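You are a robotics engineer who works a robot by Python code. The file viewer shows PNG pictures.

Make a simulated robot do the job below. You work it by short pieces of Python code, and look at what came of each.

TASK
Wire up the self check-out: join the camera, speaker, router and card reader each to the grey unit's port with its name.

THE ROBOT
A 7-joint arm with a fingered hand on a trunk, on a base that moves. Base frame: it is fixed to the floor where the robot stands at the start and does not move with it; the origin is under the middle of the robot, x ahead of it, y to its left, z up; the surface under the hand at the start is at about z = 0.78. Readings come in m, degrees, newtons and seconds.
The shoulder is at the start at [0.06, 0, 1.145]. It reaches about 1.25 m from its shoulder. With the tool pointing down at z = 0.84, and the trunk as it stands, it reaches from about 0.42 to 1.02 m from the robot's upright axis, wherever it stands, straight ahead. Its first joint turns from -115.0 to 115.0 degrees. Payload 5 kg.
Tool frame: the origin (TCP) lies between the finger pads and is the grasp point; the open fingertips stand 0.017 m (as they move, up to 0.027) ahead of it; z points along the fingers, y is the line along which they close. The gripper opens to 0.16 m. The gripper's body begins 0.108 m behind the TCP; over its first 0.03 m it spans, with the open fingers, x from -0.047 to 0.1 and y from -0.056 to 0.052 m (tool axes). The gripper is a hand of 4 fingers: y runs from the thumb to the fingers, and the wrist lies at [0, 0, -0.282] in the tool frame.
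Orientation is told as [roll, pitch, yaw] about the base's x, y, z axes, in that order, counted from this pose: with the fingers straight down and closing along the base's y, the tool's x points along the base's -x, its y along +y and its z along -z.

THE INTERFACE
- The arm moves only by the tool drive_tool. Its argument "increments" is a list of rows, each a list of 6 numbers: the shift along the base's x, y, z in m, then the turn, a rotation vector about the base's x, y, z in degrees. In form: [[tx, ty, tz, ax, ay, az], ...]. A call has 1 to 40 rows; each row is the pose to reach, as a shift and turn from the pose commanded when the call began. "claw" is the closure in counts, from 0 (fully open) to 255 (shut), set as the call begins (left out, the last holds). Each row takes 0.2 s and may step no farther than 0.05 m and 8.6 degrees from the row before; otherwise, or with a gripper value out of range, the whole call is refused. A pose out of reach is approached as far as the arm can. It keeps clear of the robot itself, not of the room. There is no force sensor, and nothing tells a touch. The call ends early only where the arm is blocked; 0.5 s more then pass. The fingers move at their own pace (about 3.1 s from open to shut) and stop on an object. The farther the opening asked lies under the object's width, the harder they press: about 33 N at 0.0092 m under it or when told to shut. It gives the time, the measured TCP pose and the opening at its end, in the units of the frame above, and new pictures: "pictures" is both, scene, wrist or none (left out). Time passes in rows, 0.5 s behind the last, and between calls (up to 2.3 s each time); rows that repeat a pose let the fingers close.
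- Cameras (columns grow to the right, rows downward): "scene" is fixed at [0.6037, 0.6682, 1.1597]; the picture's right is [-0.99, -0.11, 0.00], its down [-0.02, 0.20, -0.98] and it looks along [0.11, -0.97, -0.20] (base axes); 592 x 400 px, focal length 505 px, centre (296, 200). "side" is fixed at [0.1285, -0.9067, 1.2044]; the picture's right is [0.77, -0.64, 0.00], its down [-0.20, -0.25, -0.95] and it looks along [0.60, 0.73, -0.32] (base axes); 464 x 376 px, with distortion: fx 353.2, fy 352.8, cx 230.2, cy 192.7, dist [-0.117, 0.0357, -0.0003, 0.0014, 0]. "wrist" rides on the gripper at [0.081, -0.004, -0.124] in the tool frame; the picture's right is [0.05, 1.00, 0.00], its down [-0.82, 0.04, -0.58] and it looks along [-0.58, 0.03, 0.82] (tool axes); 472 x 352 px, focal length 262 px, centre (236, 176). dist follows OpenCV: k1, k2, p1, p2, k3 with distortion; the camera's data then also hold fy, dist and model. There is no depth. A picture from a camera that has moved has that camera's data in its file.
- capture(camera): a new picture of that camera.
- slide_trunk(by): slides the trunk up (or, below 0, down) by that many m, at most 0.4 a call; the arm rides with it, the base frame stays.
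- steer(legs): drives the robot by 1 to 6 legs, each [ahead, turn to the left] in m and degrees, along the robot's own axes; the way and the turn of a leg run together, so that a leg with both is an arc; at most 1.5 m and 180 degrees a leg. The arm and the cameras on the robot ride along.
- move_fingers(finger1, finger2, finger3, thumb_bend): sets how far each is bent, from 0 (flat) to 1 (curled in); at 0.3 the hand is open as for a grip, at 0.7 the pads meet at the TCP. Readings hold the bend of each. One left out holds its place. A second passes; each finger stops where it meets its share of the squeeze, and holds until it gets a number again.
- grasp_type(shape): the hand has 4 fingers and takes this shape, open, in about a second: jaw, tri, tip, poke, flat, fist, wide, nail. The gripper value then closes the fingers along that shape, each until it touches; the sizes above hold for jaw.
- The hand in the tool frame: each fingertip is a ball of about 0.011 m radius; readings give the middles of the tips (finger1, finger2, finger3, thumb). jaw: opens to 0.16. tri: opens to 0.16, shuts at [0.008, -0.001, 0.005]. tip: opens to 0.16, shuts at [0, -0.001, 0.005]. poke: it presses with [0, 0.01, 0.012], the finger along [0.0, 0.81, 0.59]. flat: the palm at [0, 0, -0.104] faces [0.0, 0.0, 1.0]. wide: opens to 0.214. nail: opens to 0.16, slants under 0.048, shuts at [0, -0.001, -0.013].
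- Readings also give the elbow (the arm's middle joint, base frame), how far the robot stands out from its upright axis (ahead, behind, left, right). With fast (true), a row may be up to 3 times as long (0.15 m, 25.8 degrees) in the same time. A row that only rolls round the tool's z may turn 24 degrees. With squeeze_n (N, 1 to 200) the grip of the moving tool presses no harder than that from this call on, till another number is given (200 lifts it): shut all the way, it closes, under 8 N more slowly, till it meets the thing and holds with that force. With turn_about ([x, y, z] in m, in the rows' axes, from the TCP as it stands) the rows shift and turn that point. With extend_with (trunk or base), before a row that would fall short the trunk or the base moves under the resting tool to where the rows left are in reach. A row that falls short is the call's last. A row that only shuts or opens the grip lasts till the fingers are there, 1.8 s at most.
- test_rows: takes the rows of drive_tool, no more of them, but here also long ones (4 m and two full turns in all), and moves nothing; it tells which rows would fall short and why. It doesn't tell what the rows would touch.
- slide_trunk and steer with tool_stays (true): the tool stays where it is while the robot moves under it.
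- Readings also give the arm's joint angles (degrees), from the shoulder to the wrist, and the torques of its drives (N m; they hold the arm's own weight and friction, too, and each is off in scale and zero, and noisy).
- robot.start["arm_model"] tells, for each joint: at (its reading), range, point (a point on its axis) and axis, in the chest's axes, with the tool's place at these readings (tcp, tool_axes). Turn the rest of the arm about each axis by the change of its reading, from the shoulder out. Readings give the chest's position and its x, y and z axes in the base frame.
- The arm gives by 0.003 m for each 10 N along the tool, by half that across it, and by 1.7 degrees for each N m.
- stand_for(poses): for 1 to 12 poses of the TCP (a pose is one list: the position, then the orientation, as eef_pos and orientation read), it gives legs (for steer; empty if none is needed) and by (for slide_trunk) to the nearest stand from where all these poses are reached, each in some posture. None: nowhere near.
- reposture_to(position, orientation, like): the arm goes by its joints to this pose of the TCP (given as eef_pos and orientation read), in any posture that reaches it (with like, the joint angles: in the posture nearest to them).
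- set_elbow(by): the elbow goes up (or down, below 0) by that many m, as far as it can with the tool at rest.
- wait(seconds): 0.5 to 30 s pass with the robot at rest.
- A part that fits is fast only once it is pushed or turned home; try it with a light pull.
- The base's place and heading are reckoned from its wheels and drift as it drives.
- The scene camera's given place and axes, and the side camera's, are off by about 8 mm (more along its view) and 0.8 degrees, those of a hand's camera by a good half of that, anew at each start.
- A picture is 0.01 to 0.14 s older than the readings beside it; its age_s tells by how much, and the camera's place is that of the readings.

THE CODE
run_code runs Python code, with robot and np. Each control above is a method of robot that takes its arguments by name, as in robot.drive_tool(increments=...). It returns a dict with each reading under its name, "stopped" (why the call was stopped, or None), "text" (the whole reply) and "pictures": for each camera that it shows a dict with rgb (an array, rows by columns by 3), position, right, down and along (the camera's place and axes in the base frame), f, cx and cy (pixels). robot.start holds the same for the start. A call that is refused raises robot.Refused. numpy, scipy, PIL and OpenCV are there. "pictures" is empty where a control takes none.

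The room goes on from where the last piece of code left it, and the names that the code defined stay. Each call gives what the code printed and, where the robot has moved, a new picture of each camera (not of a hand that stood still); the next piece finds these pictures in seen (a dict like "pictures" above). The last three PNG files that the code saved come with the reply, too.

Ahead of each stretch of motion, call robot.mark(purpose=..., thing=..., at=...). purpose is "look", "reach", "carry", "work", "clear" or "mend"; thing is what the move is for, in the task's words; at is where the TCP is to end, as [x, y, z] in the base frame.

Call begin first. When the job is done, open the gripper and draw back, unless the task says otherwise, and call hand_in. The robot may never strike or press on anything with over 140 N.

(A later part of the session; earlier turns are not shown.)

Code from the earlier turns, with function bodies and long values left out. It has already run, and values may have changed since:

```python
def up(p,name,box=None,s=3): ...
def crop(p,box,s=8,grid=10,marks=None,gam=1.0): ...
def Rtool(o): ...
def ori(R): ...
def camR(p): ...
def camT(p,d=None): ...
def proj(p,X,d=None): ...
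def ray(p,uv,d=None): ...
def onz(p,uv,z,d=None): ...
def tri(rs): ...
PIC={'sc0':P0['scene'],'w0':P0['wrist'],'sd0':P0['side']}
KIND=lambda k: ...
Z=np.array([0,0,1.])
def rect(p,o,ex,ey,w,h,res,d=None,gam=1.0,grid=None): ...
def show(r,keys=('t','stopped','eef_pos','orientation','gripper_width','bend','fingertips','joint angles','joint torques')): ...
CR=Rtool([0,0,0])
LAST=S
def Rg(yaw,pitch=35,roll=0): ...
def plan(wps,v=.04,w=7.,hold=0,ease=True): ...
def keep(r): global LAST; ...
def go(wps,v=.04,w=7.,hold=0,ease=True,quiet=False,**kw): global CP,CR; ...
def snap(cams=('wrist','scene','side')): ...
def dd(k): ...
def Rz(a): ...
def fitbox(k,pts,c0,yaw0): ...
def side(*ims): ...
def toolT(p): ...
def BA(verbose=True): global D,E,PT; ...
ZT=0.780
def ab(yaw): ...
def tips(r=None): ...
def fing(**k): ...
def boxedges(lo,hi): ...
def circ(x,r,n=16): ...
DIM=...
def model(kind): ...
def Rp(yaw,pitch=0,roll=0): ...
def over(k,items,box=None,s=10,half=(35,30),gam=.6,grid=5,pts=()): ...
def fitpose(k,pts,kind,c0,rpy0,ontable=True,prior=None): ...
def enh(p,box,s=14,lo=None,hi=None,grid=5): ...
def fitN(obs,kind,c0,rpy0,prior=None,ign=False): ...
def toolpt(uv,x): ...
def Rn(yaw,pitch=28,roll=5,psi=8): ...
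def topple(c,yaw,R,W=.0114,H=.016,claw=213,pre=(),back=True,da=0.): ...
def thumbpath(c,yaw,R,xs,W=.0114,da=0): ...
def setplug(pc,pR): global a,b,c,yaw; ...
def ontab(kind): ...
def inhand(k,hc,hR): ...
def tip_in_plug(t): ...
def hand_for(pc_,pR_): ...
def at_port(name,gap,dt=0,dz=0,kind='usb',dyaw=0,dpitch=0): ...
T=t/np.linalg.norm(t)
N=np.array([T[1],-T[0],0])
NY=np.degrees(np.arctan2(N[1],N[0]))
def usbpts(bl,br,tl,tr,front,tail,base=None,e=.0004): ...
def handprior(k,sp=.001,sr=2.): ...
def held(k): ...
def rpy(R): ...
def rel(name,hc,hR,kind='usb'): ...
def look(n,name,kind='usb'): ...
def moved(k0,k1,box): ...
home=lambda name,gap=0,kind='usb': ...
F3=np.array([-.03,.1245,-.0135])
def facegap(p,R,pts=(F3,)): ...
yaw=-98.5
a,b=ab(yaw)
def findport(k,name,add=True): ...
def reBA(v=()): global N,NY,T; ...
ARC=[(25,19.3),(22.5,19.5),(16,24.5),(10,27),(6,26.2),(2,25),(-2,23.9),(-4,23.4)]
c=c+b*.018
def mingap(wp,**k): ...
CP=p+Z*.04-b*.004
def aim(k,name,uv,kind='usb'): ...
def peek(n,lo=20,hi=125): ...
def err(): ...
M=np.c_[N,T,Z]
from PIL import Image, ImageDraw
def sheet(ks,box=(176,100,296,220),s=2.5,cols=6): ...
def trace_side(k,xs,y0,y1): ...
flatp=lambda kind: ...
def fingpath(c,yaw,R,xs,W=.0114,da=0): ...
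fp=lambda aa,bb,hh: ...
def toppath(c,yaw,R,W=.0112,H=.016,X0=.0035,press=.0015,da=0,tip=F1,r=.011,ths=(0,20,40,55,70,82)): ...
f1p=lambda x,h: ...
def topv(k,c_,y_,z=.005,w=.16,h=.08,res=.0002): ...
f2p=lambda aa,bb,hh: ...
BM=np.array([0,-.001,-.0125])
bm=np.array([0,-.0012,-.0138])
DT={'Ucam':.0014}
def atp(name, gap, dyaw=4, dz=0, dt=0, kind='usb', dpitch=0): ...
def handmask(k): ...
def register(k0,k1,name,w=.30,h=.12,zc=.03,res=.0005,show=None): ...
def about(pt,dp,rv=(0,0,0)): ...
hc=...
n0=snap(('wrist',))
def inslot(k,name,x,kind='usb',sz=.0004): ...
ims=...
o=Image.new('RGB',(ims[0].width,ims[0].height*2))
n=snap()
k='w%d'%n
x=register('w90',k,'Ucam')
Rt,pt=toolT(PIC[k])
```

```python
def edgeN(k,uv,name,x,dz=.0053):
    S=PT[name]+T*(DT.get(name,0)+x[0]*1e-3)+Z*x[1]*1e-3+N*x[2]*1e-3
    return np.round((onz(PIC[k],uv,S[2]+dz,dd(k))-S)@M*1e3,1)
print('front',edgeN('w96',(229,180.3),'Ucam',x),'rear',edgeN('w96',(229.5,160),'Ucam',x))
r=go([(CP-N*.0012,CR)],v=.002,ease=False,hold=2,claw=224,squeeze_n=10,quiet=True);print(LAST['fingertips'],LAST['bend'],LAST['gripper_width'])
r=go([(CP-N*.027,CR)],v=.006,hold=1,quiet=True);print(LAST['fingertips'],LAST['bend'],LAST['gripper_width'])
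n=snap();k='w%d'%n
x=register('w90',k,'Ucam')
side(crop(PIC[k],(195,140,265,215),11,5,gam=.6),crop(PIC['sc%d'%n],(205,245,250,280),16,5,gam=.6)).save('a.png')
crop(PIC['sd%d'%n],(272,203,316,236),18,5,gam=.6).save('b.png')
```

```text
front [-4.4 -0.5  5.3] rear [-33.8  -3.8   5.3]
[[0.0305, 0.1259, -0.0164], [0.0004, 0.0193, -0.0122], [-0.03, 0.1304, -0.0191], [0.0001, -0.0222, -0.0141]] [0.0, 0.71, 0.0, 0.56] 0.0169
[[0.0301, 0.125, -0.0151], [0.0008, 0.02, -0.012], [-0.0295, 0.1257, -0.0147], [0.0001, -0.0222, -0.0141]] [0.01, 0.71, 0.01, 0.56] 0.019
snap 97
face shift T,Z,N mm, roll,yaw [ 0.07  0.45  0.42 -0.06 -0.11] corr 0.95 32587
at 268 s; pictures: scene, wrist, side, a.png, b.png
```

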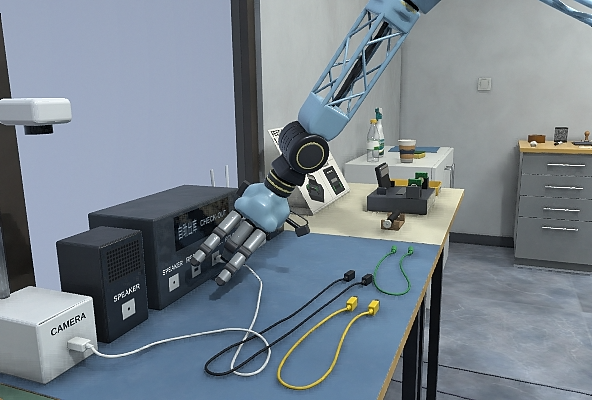

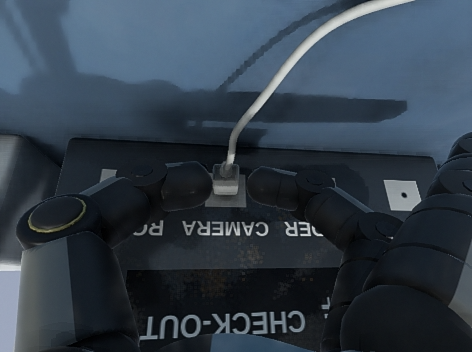

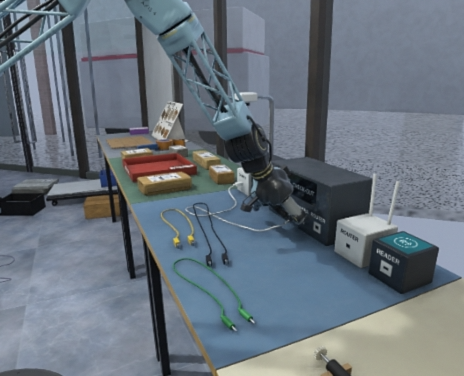

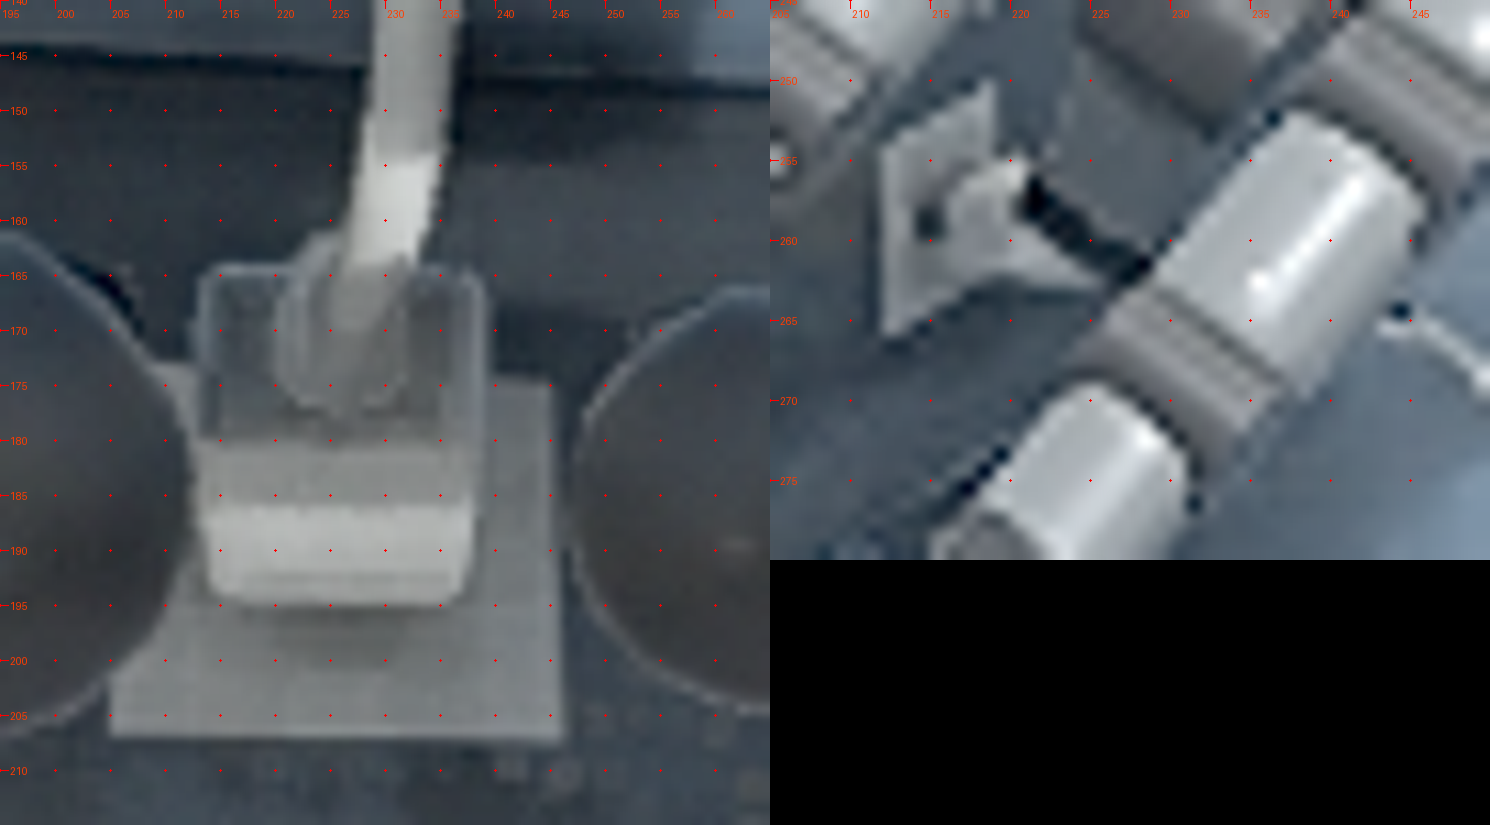

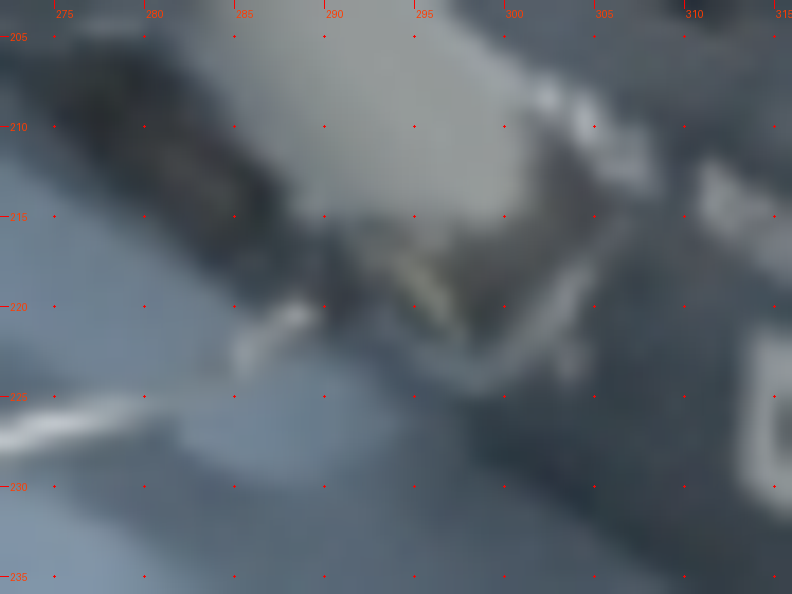

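```python
print('front',edgeN('w97',(225.5,195),'Ucam',x),'rear',edgeN('w97',(225.7,180.3),'Ucam',x))
S=PT['Ucam']+T*(.0014+x[0]*1e-3)+Z*x[1]*1e-3+N*x[2]*1e-3
Rt,pt=toolT(PIC['w97']);print('ball now',np.round((pt+Rt@bm-S)@M*1e3,1))
R=Rn(NY+2,33,3,0)
def ballat(S,R,n_,t_,z_):return (S+M@np.array([n_,t_,z_])*1e-3-R@bm,R)
r=go([ballat(S,R,-52,-1.3,11),ballat(S,R,-51,-1.3,7.5)],v=.004,quiet=True)
r=go([ballat(S,R,-49,-1.3,7.3)],v=.002,ease=False,hold=2,claw=244,squeeze_n=6,quiet=True);err();print(LAST['joint torques'],LAST['fingertips'],LAST['gripper_width'])
n0=snap(('wrist',))
r=go([ballat(S,R,-36,-1,7.3)],v=.003,hold=1,quiet=True);err();print(LAST['joint torques'],LAST['fingertips'],LAST['gripper_width'])
n=snap()
side(crop(PIC['w%d'%n0],(200,145,260,220),10,5,gam=.6),crop(PIC['w%d'%n],(200,145,260,220),10,5,gam=.6),crop(PIC['sc%d'%n],(205,245,240,280),16,5,gam=.6)).save('a.png')
```

```text
front [-3.7 -0.6  5.3] rear [-33.4  -3.6   5.3]
ball now [-46.1  -3.6  14.2]
short by N,T,Z [-0.7 -0.  -0.1]
[0.04, -46.31, -2.8, -13.0, 0.14, -1.38, -0.39] [[0.03, 0.1205, -0.0113], [0.0002, 0.0129, -0.0132], [-0.0303, 0.1241, -0.0145], [0.0, -0.0178, -0.0144]] 0.0087
snap 98
short by N,T,Z [3.9 2.2 0.8]
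[-3.0, -51.91, 0.32, -20.3, -0.04, -4.23, -0.4] [[0.0303, 0.1221, -0.012], [-0.0007, 0.014, -0.0117], [-0.0303, 0.1241, -0.0145], [0.0004, -0.0145, -0.0154]] 0.0085
snap 99
at 273 s; pictures: scene, wrist, side, a.png
```

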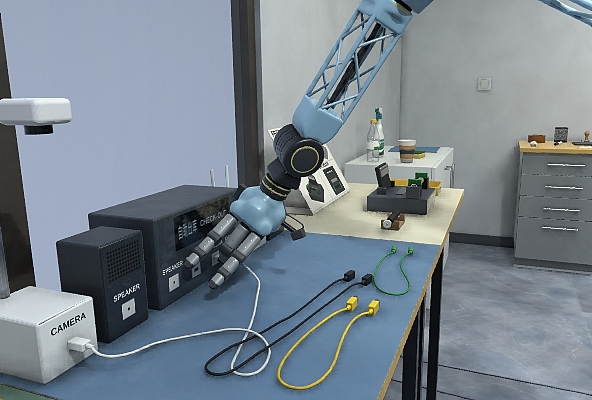

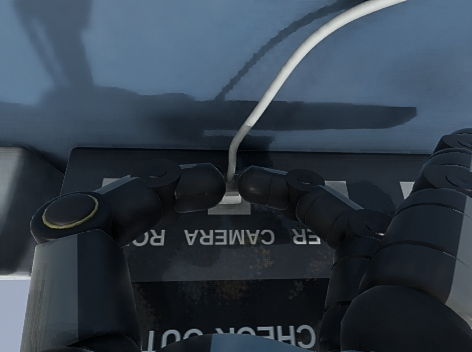

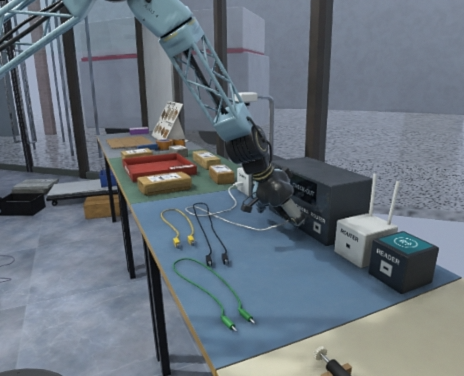

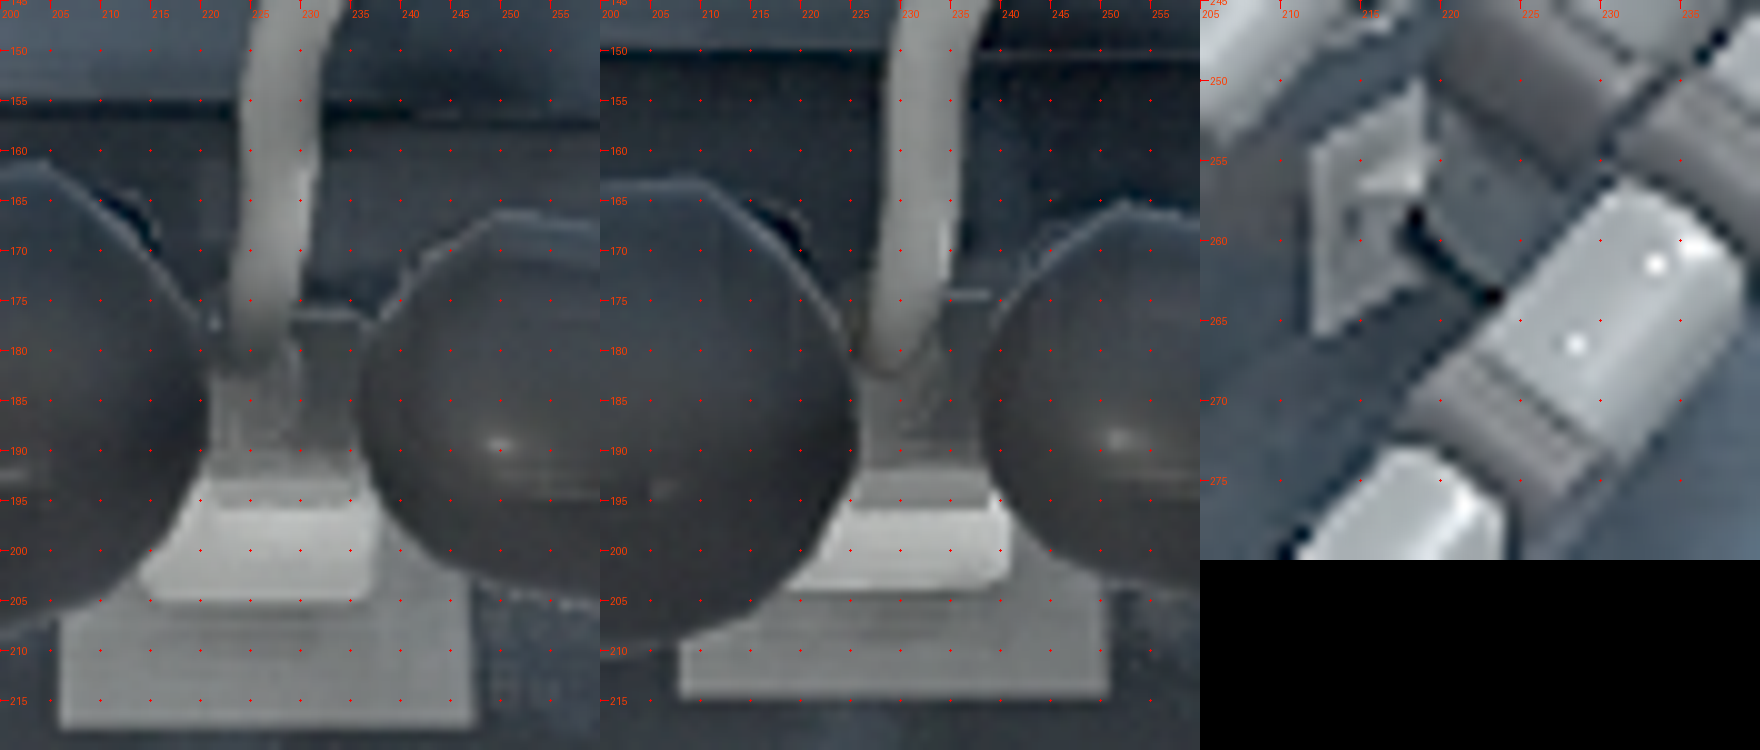

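```python
x=register('w90','w99','Ucam');print('front',edgeN('w99',(229.5,203.9),'Ucam',x),'rear',edgeN('w99',(230,191.5),'Ucam',x))
r=go([(CP+N*.0035,CR)],v=.003,ease=False,hold=1,quiet=True);err();print(LAST['joint torques'],LAST['fingertips'],LAST['gripper_width'])
n=snap();k='w%d'%n
side(crop(PIC['w99'],(200,145,260,220),10,5,gam=.6),crop(PIC[k],(200,145,260,220),10,5,gam=.6),over('sc%d'%n,[('usb',)+home('Ucam')],box=(205,245,240,280),s=16)).save('a.png')
x=register('w90',k,'Ucam')
```

```text
face shift T,Z,N mm, roll,yaw [-0.05 -1.73  0.25 -0.02 -0.06] corr 0.84 29366
front [1.1 0.2 5.3] rear [-25.9  -0.9   5.3]
short by N,T,Z [7.4 2.5 0.6]
[-3.08, -54.3, 1.75, -26.34, -0.1, -5.79, -0.48] [[0.0303, 0.1221, -0.012], [0.0004, 0.0154, -0.0111], [-0.0303, 0.1241, -0.0145], [0.0004, -0.0145, -0.0154]] 0.0081
snap 100
Traceback (most recent call last):
  File "code163", line 4, in <module>
    side(crop(PIC['w99'],(200,145,260,220),10,5,gam=.6),crop(PIC[k],(200,145,260,220),10,5,gam=.6),over('sc%d'%n,[('usb',)+home('Ucam')],box=(205,245,240,280),s=16)).save('a.png')
                                                                                                   ~~~~^^^^^^^^^^^^^^^^^^^^^^^^^^^^^^^^^^^^^^^^^^^^^^^^^^^^^^^^^^^^^
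  File "code17", line 19, in over
    for kind,c,R in items:
        ^^^^^^^^
ValueError: too many values to unpack (expected 3)
at 274 s; pictures: scene, wrist, side
```

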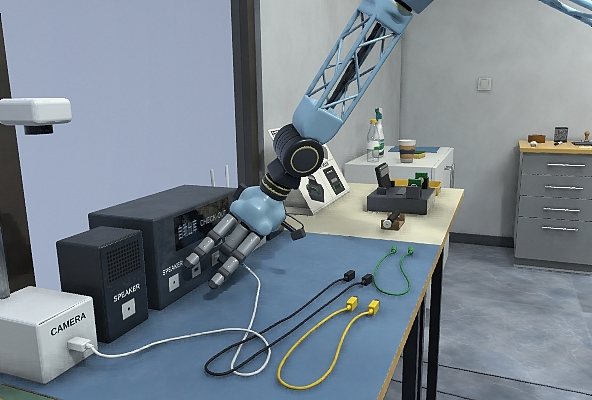

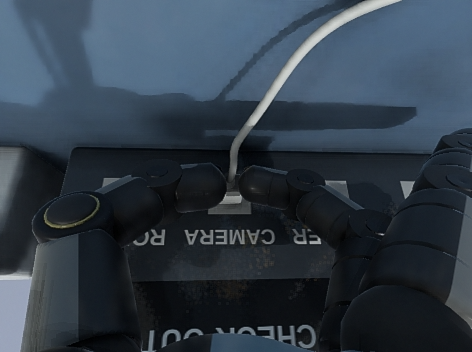

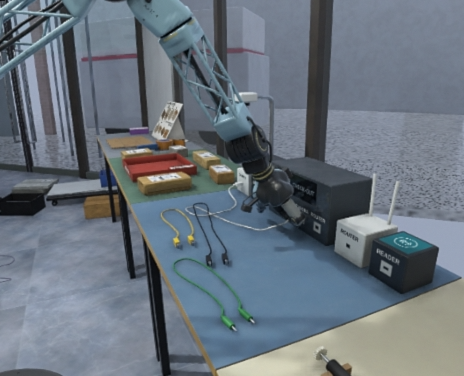

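```python
S=PT['Ucam']+T*.0014-Z*.0008
R10=Rn(NY+10,33,3,0)
print(facegap(*ballat(S,R10,-24.5,0,2),(F3,[-.03,.1045,-.002])))
r=go([ballat(S,R,-43,0,7.3)],v=.006,ease=False,quiet=True)
r=go([ballat(S,R10,-41,0,4),ballat(S,R10,-24.5,0,2)],v=[.002,.006],claw=214,squeeze_n=14,quiet=True)
r=go([(CP,CR)],hold=2,ease=False,claw=234,quiet=True);err();print(LAST['joint torques'],LAST['fingertips'],LAST['gripper_width'])
n0=snap(('wrist','side'))
r=go([(CP-N*.004,CR)],v=.002,ease=False,hold=1,quiet=True);err();print(LAST['joint torques'],LAST['fingertips'],LAST['gripper_width'])
n=snap()
side(crop(PIC['w%d'%n0],(200,145,260,225),10,5,gam=.6),crop(PIC['w%d'%n],(200,145,260,225),10,5,gam=.6),crop(PIC['sc%d'%n],(205,245,240,280),16,5,gam=.6)).save('a.png')
```

```text
[0.021, 0.012]
short by N,T,Z [ 0.2  1.3 -0.1]
[0.44, -47.1, 4.24, -11.85, -0.1, -1.56, -0.43] [[0.0301, 0.1016, 0.0017], [-0.0003, 0.0161, -0.0125], [-0.0293, 0.1033, 0.001], [-0.0002, -0.0209, -0.0141]] 0.0126
snap 101
short by N,T,Z [-2.3 -0.3  0.3]
[-0.94, -46.69, 3.94, -10.67, 0.07, -1.52, -0.4] [[0.0294, 0.1139, -0.0064], [-0.0003, 0.0161, -0.0125], [-0.03, 0.1139, -0.0061], [-0.0002, -0.0209, -0.0141]] 0.0135
snap 102
at 279 s; pictures: scene, wrist, side, a.png
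```

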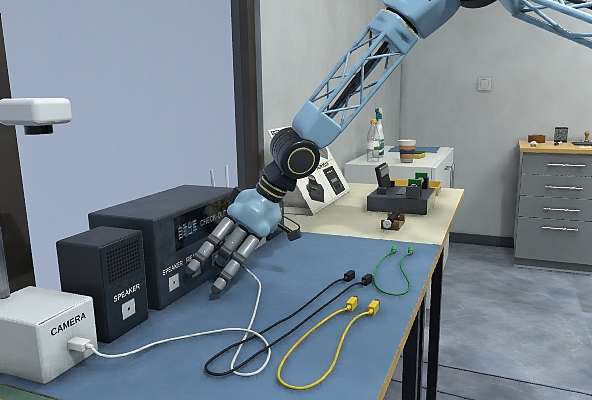

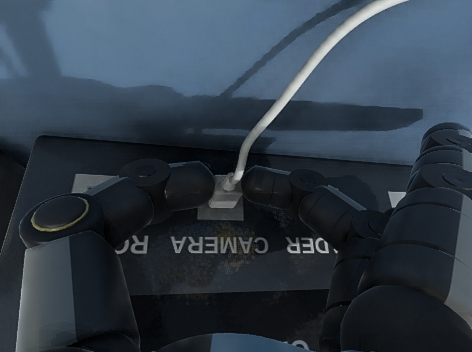

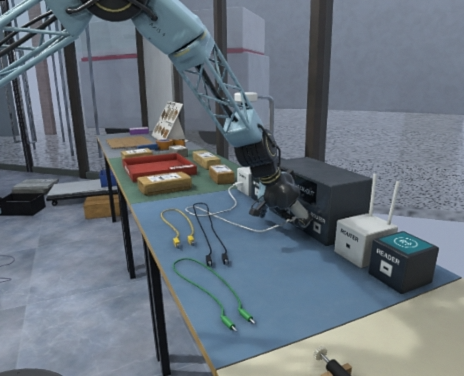

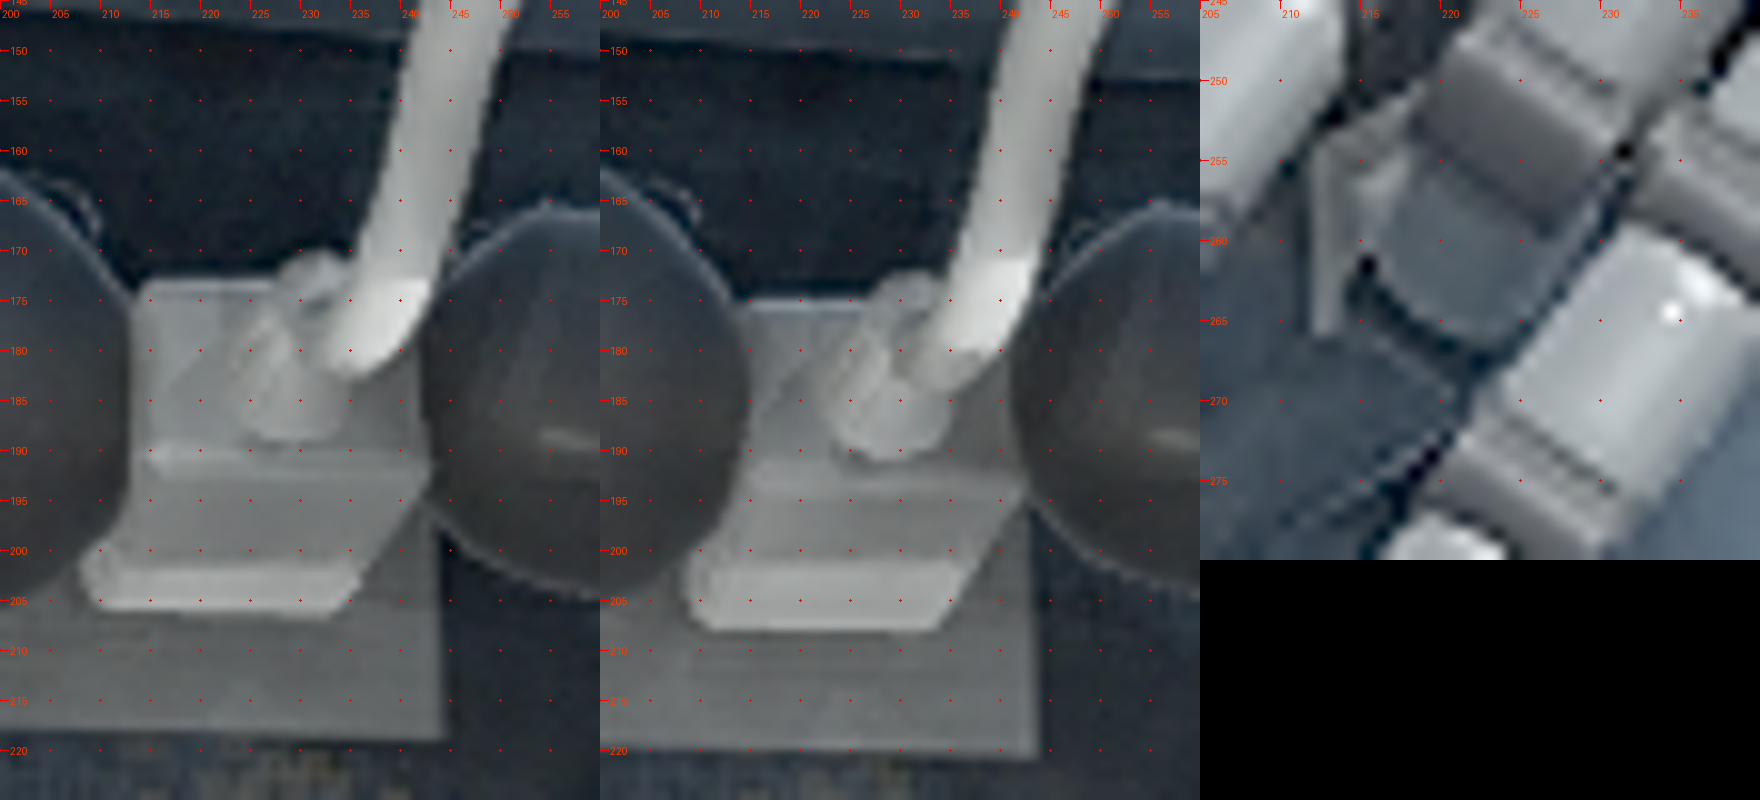

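```python
R13=Rn(NY+13,33,3,0)
print(facegap(*ballat(S,R13,-18.5,0,1),(F3,[-.03,.098,.004])))
r=go([ballat(S,R13,-19,0,1)],v=.003,claw=220,squeeze_n=22,quiet=True)
r=go([(CP,CR)],hold=2,ease=False,claw=238,quiet=True);err();print(LAST['joint torques'],LAST['fingertips'],LAST['gripper_width'])
n0=snap(('wrist','side'))
r=go([(CP-N*.0045,CR)],v=.0025,ease=False,hold=0,quiet=True);err();print(LAST['joint torques'],LAST['fingertips'],LAST['gripper_width'])
n=snap()
side(crop(PIC['w%d'%n0],(200,145,260,225),10,5,gam=.6),crop(PIC['w%d'%n],(200,145,260,225),10,5,gam=.6),crop(PIC['sc%d'%n],(205,245,240,280),16,5,gam=.6)).save('a.png')
```

```text
[0.022, 0.007]
short by N,T,Z [-1.   2.4  0.1]
[-1.34, -47.74, 8.29, -12.42, -0.22, -2.58, -0.54] [[0.0295, 0.1035, 0.0013], [-0.0004, 0.0154, -0.0117], [-0.0298, 0.1043, 0.0003], [-0.0003, -0.0192, -0.0154]] 0.0128
snap 103
short by N,T,Z [-2.4 -0.7 -0.1]
[-0.37, -43.92, 4.73, -7.86, 0.23, -0.99, -0.39] [[0.0295, 0.0961, 0.0045], [-0.0004, 0.0154, -0.0117], [-0.0294, 0.0981, 0.0027], [-0.0004, -0.0205, -0.0138]] 0.0132
snap 104
at 283 s; pictures: scene, wrist, side, a.png
```

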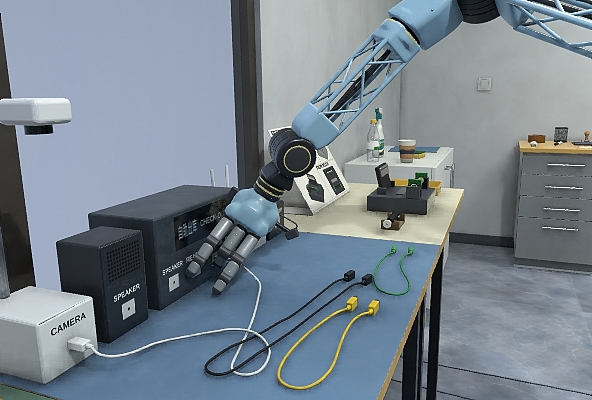

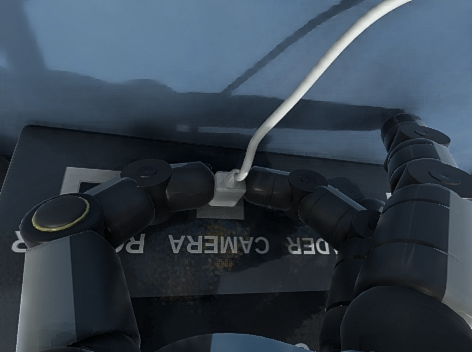

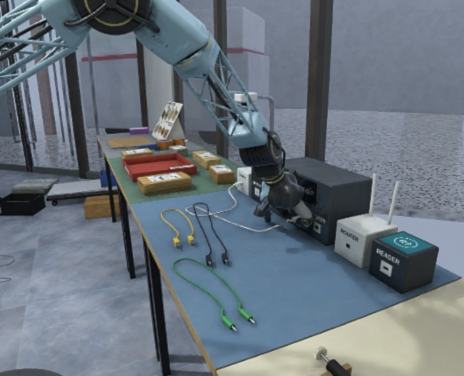

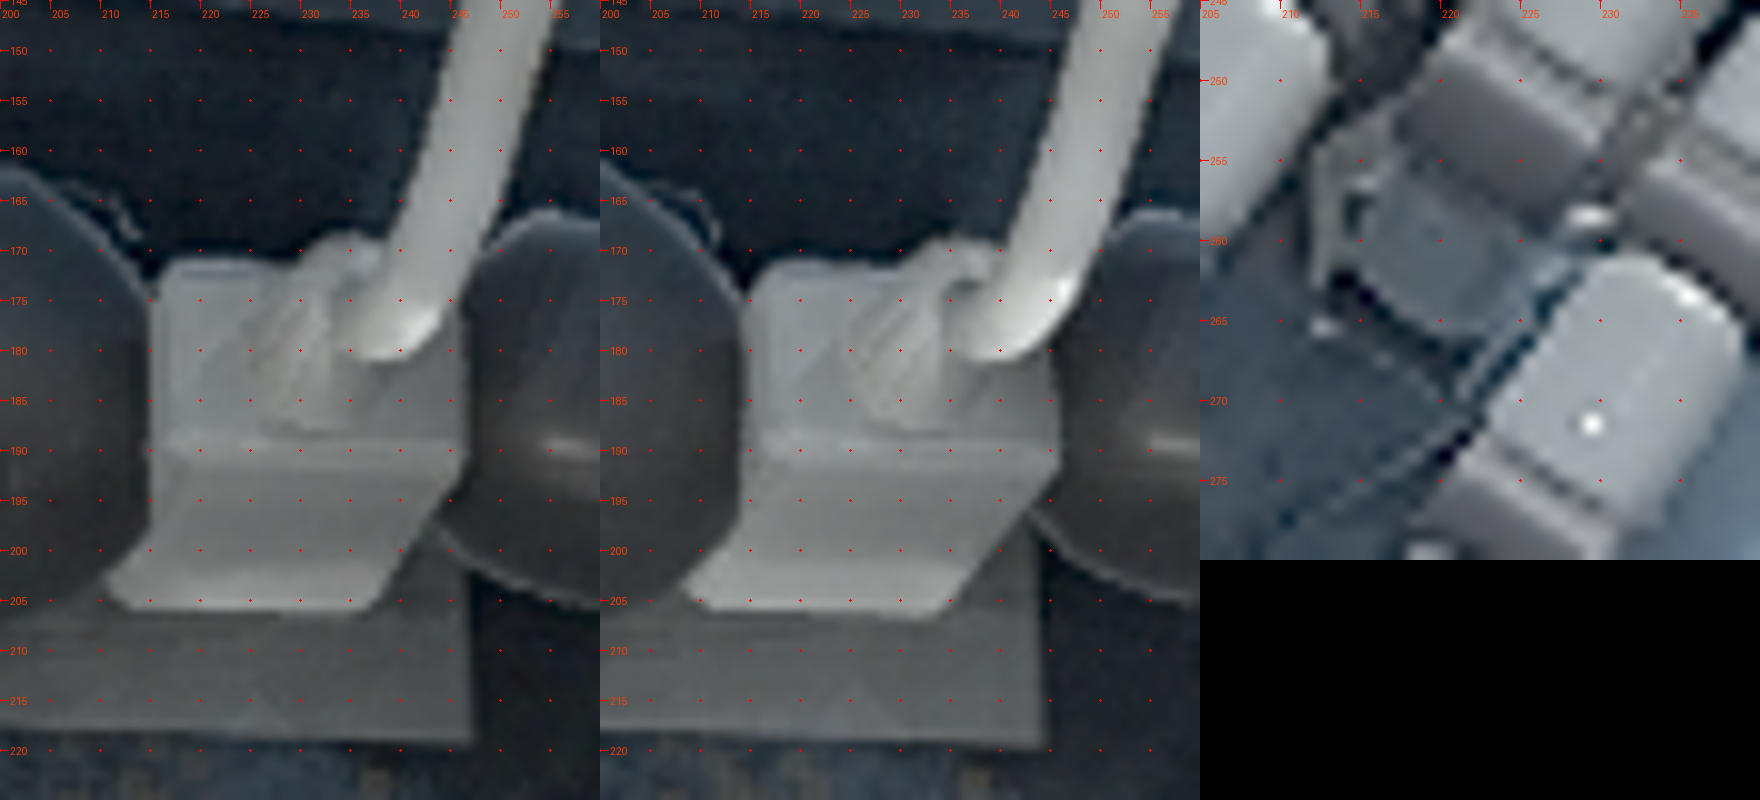

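```python
k1=np.array([.6016,-.3131,ZT]);yk=-119.
Rk=Rn(yk,28,11,4)
hov=thumbpath(k1,yk,Rk,[(26,46)])[0]
w0=ballat(S,R13,-45,0,8)
w1=(w0[0]-N*.05+Z*.035,Rn(NY-5,30,6,0))
w2=((w1[0]+hov[0])/2+Z*.02-N*.02,Rn(-75,28,9,0))
wp=[w0,w1,w2,hov]
print(mingap(wp,v=[.01,.03,.04,.035],w=8))
print(robot.test_rows(increments=plan(wp,v=[.01,.03,.04,.035],w=8))['text'][:400])
robot.mark(purpose='clear',thing='white camera cable plug',at=w0[0].tolist())
r=go([ballat(S,R13,-20,0,1)],v=.003,ease=False,hold=1,claw=212,quiet=True)
r=go([w0],v=.009,ease=False,quiet=True)
robot.mark(purpose='reach',thing='black card reader cable plug',at=hov[0].tolist())
r=go(wp[1:],v=[.03,.04,.035],w=8,claw=92)
n=snap()
side(over('w%d'%n,[('usb',k1+Z*.008,Rp(yk,0,90)),('usb',np.array([.5667,-.2929,.788]),Rp(yk,0,90))],box=(90,60,230,180),s=7,gam=.5)).save('a.png')
```

```text
0.028
every row is in reach
fingertips at the last pose, as now bent (base frame): [[0.74, -0.347, 0.843], [0.656, -0.329, 0.856], [0.715, -0.393, 0.872], [0.624, -0.313, 0.85]]
{'t': 288.8, 'stopped': None, 'eef_pos': [0.6413, -0.3285, 0.8417], 'orientation': [12.1, -27.5, -121.0], 'gripper_width': 0.0995, 'bend': [0.01, 0.45, 0.02, 0.45], 'fingertips': [[0.0302, 0.1249, -0.0148], [0.0, 0.0615, 0.0073], [-0.0303, 0.1232, -0.015], [0.0001, -0.0627, 0.0041]], 'joint angles': [-11.7, 51.2, -38.3, 109.2, -1.9, 22.1, 16.3], 'joint torques': [-0.11, -39.45, -16.77, -9.47, -0.53, -0.57, -0.54]}
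rows 16 err mm [ 0.3 -0.7 -0.1] deg [ 0.09  0.27 -0.35]
snap 105
at 289 s; pictures: scene, wrist, side, a.png
```

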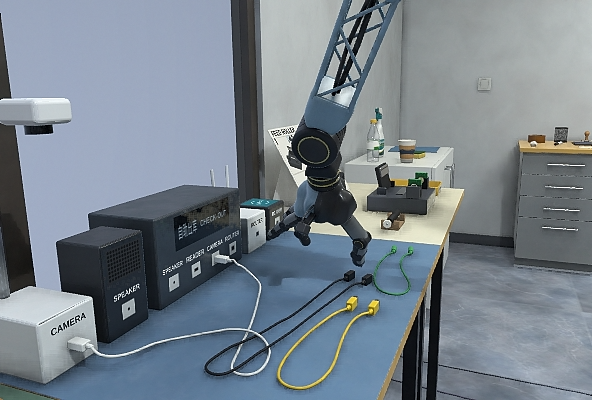

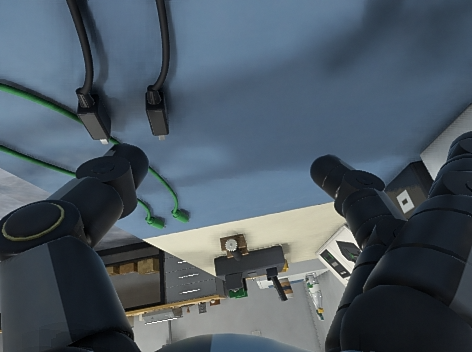

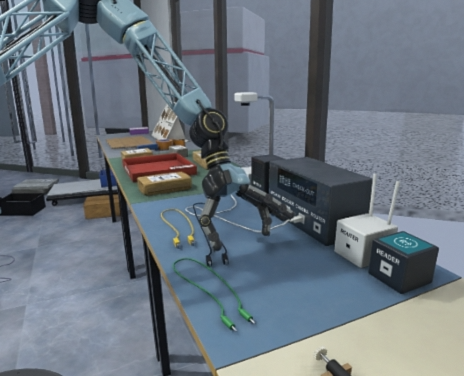

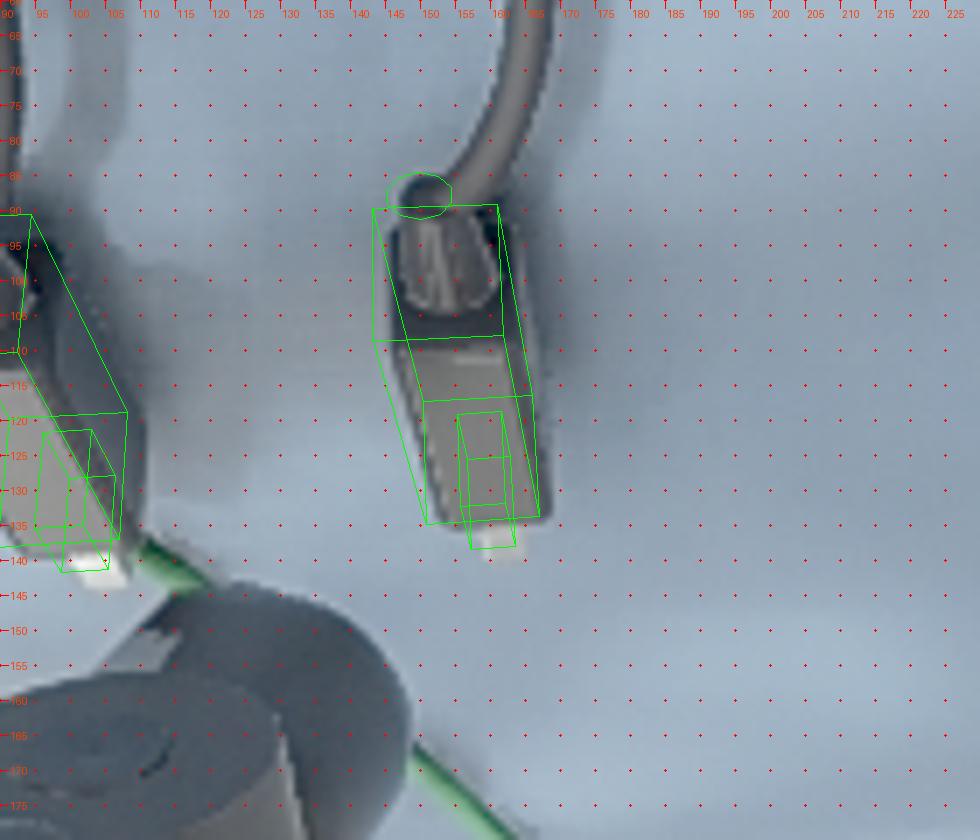

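```python
setplug(k1+ab(yk)[1]*.001+ab(yk)[0]*.0007,Rp(yk+.5));R=Rk
wp=thumbpath(c,yaw,R,[(25.5,30)]+ARC,da=-.002)
robot.mark(purpose='work',thing='black card reader cable plug, tip it flat',at=wp[-1][0].tolist())
r=go(wp,v=[.01,.007,.004]+[.0035]*6)
n=snap()
side(crop(PIC['w%d'%n],(100,95,210,185),8,5,gam=.5),crop(PIC['sc%d'%n],(325,255,385,300),14,5,gam=.6)).save('a.png')
```

```text
{'t': 291.8, 'stopped': None, 'eef_pos': [0.6691, -0.3409, 0.8203], 'orientation': [12.0, -27.5, -120.8], 'gripper_width': 0.1021, 'bend': [0.01, 0.45, 0.02, 0.45], 'fingertips': [[0.0302, 0.1249, -0.0148], [0.0, 0.0615, 0.0073], [-0.0303, 0.1232, -0.015], [0.0004, -0.0645, 0.0036]], 'joint angles': [-9.1, 54.8, -36.5, 103.9, -1.3, 23.5, 16.0], 'joint torques': [-0.45, -41.97, -15.95, -9.93, -0.3, -0.65, -0.42]}
rows 14 err mm [0.4 0.7 1.1] deg [ 0.14  0.35 -0.2 ]
snap 106
at 292 s; pictures: scene, wrist, side, a.png
```

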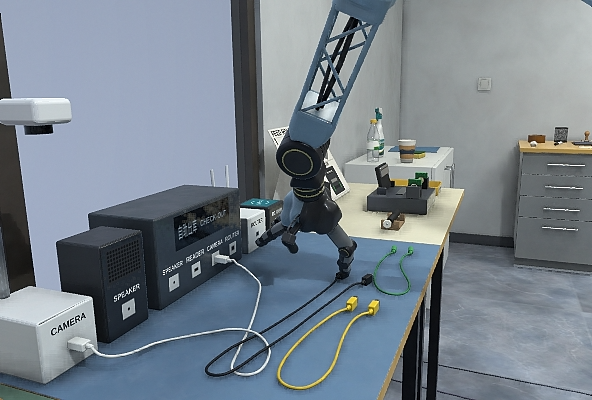

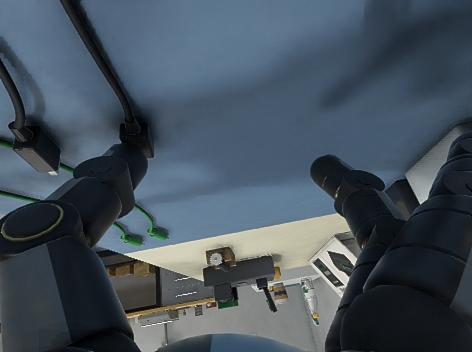

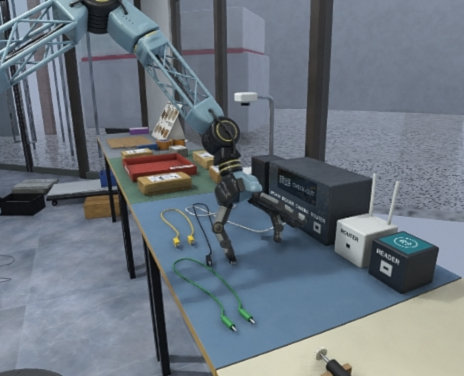

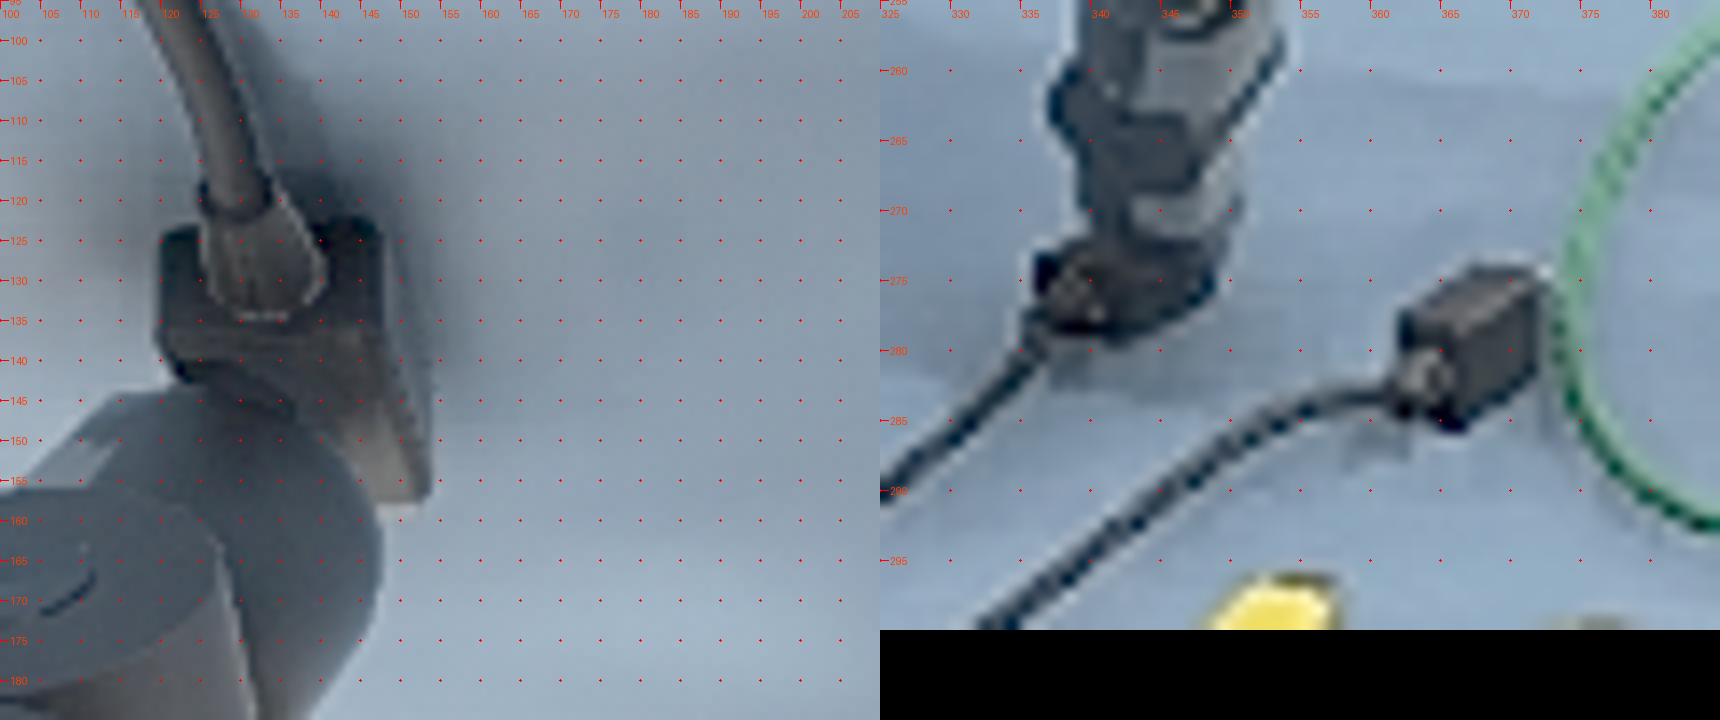

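```python
d=b*.022+a*.016
r=go([(CP-Z*.001+d*.1,R),(CP-Z*.001+d,R)],v=[.003,.007],quiet=True)
n0=snap(('wrist',))
cg=c+b*.016+d
R2=Rn(yaw,32,6.5,0)
ph=cg-a*.018+Z*.040-R2@BM
robot.mark(purpose='reach',thing='black card reader cable plug',at=(ph-Z*.022).tolist())
r=go([(CP+Z*.010,R)],v=.005,ease=False,quiet=True)
r=go([(CP+Z*.008-b*.012,R),(ph,R2)],v=[.008,.01],claw=212,hold=1)
n=snap()
side(crop(PIC['w%d'%n0],(100,95,190,185),8,5,gam=.5),crop(PIC['w%d'%n],(185,105,275,195),9,5,gam=.45)).save('a.png')
```

```text
snap 107
{'t': 297.0, 'stopped': None, 'eef_pos': [0.6368, -0.3372, 0.8094], 'orientation': [7.8, -31.9, -122.4], 'gripper_width': 0.0291, 'bend': [0.01, 0.69, 0.02, 0.54], 'fingertips': [[0.0302, 0.1249, -0.0148], [-0.0007, 0.0232, -0.0119], [-0.0303, 0.1232, -0.015], [0.0006, -0.0277, -0.0138]], 'joint angles': [-11.6, 57.5, -38.8, 104.1, -1.5, 28.5, 18.8], 'joint torques': [0.3, -42.7, -18.0, -8.92, -0.61, -0.28, -0.36]}
rows 10 err mm [ 1.5  0.2 -0.2] deg [-0.18 -0.04  0.22]
snap 108
at 297 s; pictures: scene, wrist, side, a.png
```

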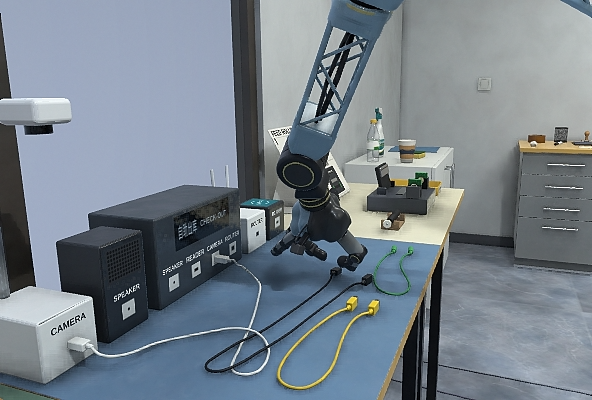

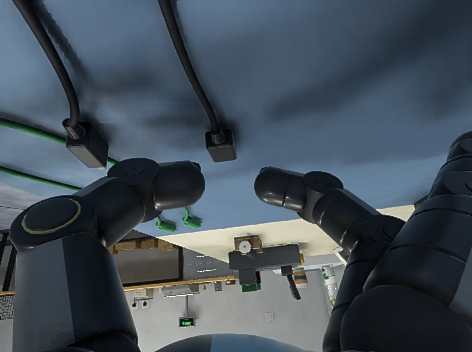

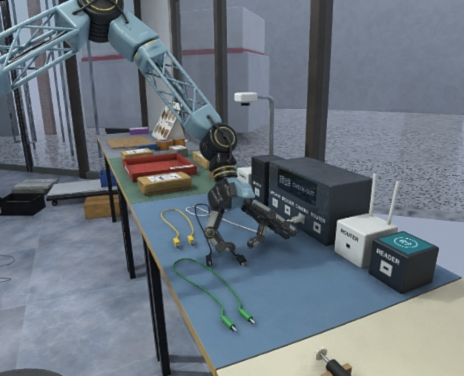

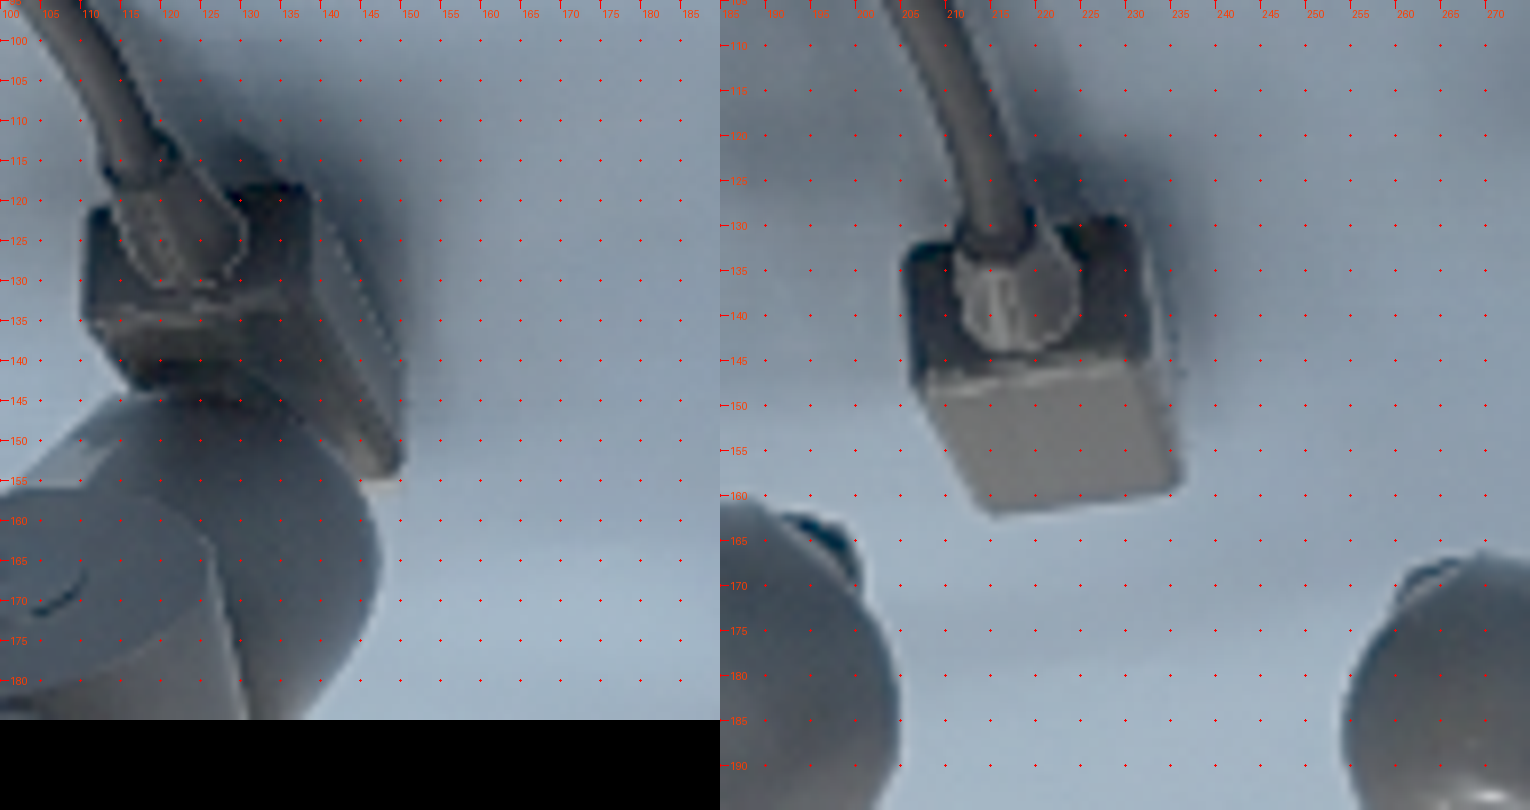

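```python
def rb(kind,s,r=.0009):
    """corner of the rounded housing"""
    L,W,H=DIM[kind][:3];return ('p',)+tuple(np.array(s)*(np.array([L,W,H])/2-r*.42))
def corners(kind,**d):
    m=dict(rbr=(-1,-1,-1),rbl=(-1,1,-1),rtr=(-1,-1,1),rtl=(-1,1,1),fbr=(1,-1,-1),fbl=(1,1,-1),ftr=(1,-1,1),ftl=(1,1,1))
    o={}
    for k_,v in d.items():
        if k_=='tail':o[('p',-DIM[kind][0]/2-.009,0,0)]=v
        elif k_=='base':o[('p',-DIM[kind][0]/2,0,0)]=v
        else:o[rb(kind,m[k_])]=v
    return o
q=fitN({'w108':corners('usb',rbr=(205.3,132.3),rbl=(231,128.8),rtr=(206.3,148.3),rtl=(232.7,144.7),ftr=(214.5,162.6),ftl=(236.6,159.3),tail=(215.3,130))},'usb',cg+Z*.007,[-112,5,0],prior=ontab('usb'))
pc,pR=q;setplug(pc,pR)
rt=pc+pR@np.array([-.0135,0,.0056]);print('rear top height',rt[2]-ZT,'k2 in plug axes',np.round((np.array([.5667,-.2929,.788])-c)@np.c_[a,b,Z]*1e3))
side(over('w108',[('usb',pc,pR)],s=10,half=(35,30),gam=.45),over('sd108',[('usb',pc,pR)],s=18,half=(15,15)),over('sc108',[('usb',pc,pR)],s=18,half=(15,15))).save('a.png')
```

```text
[   0.6305   -0.3446    0.7871 -109.0318    5.3805    0.1999] sd [0.4 0.7 0.4 0.6 0.7 1. ] [ 1.1 -0.4 -1.6 -0.2  1.2 -1.5 -1.9 -0.9  0.7 -0.7 -0.5  0.4  1.1  2.3  0.9]
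rear top height 0.013976662822933639 k2 in plug axes [-28. -77.   8.]
at 297 s; pictures: a.png
```

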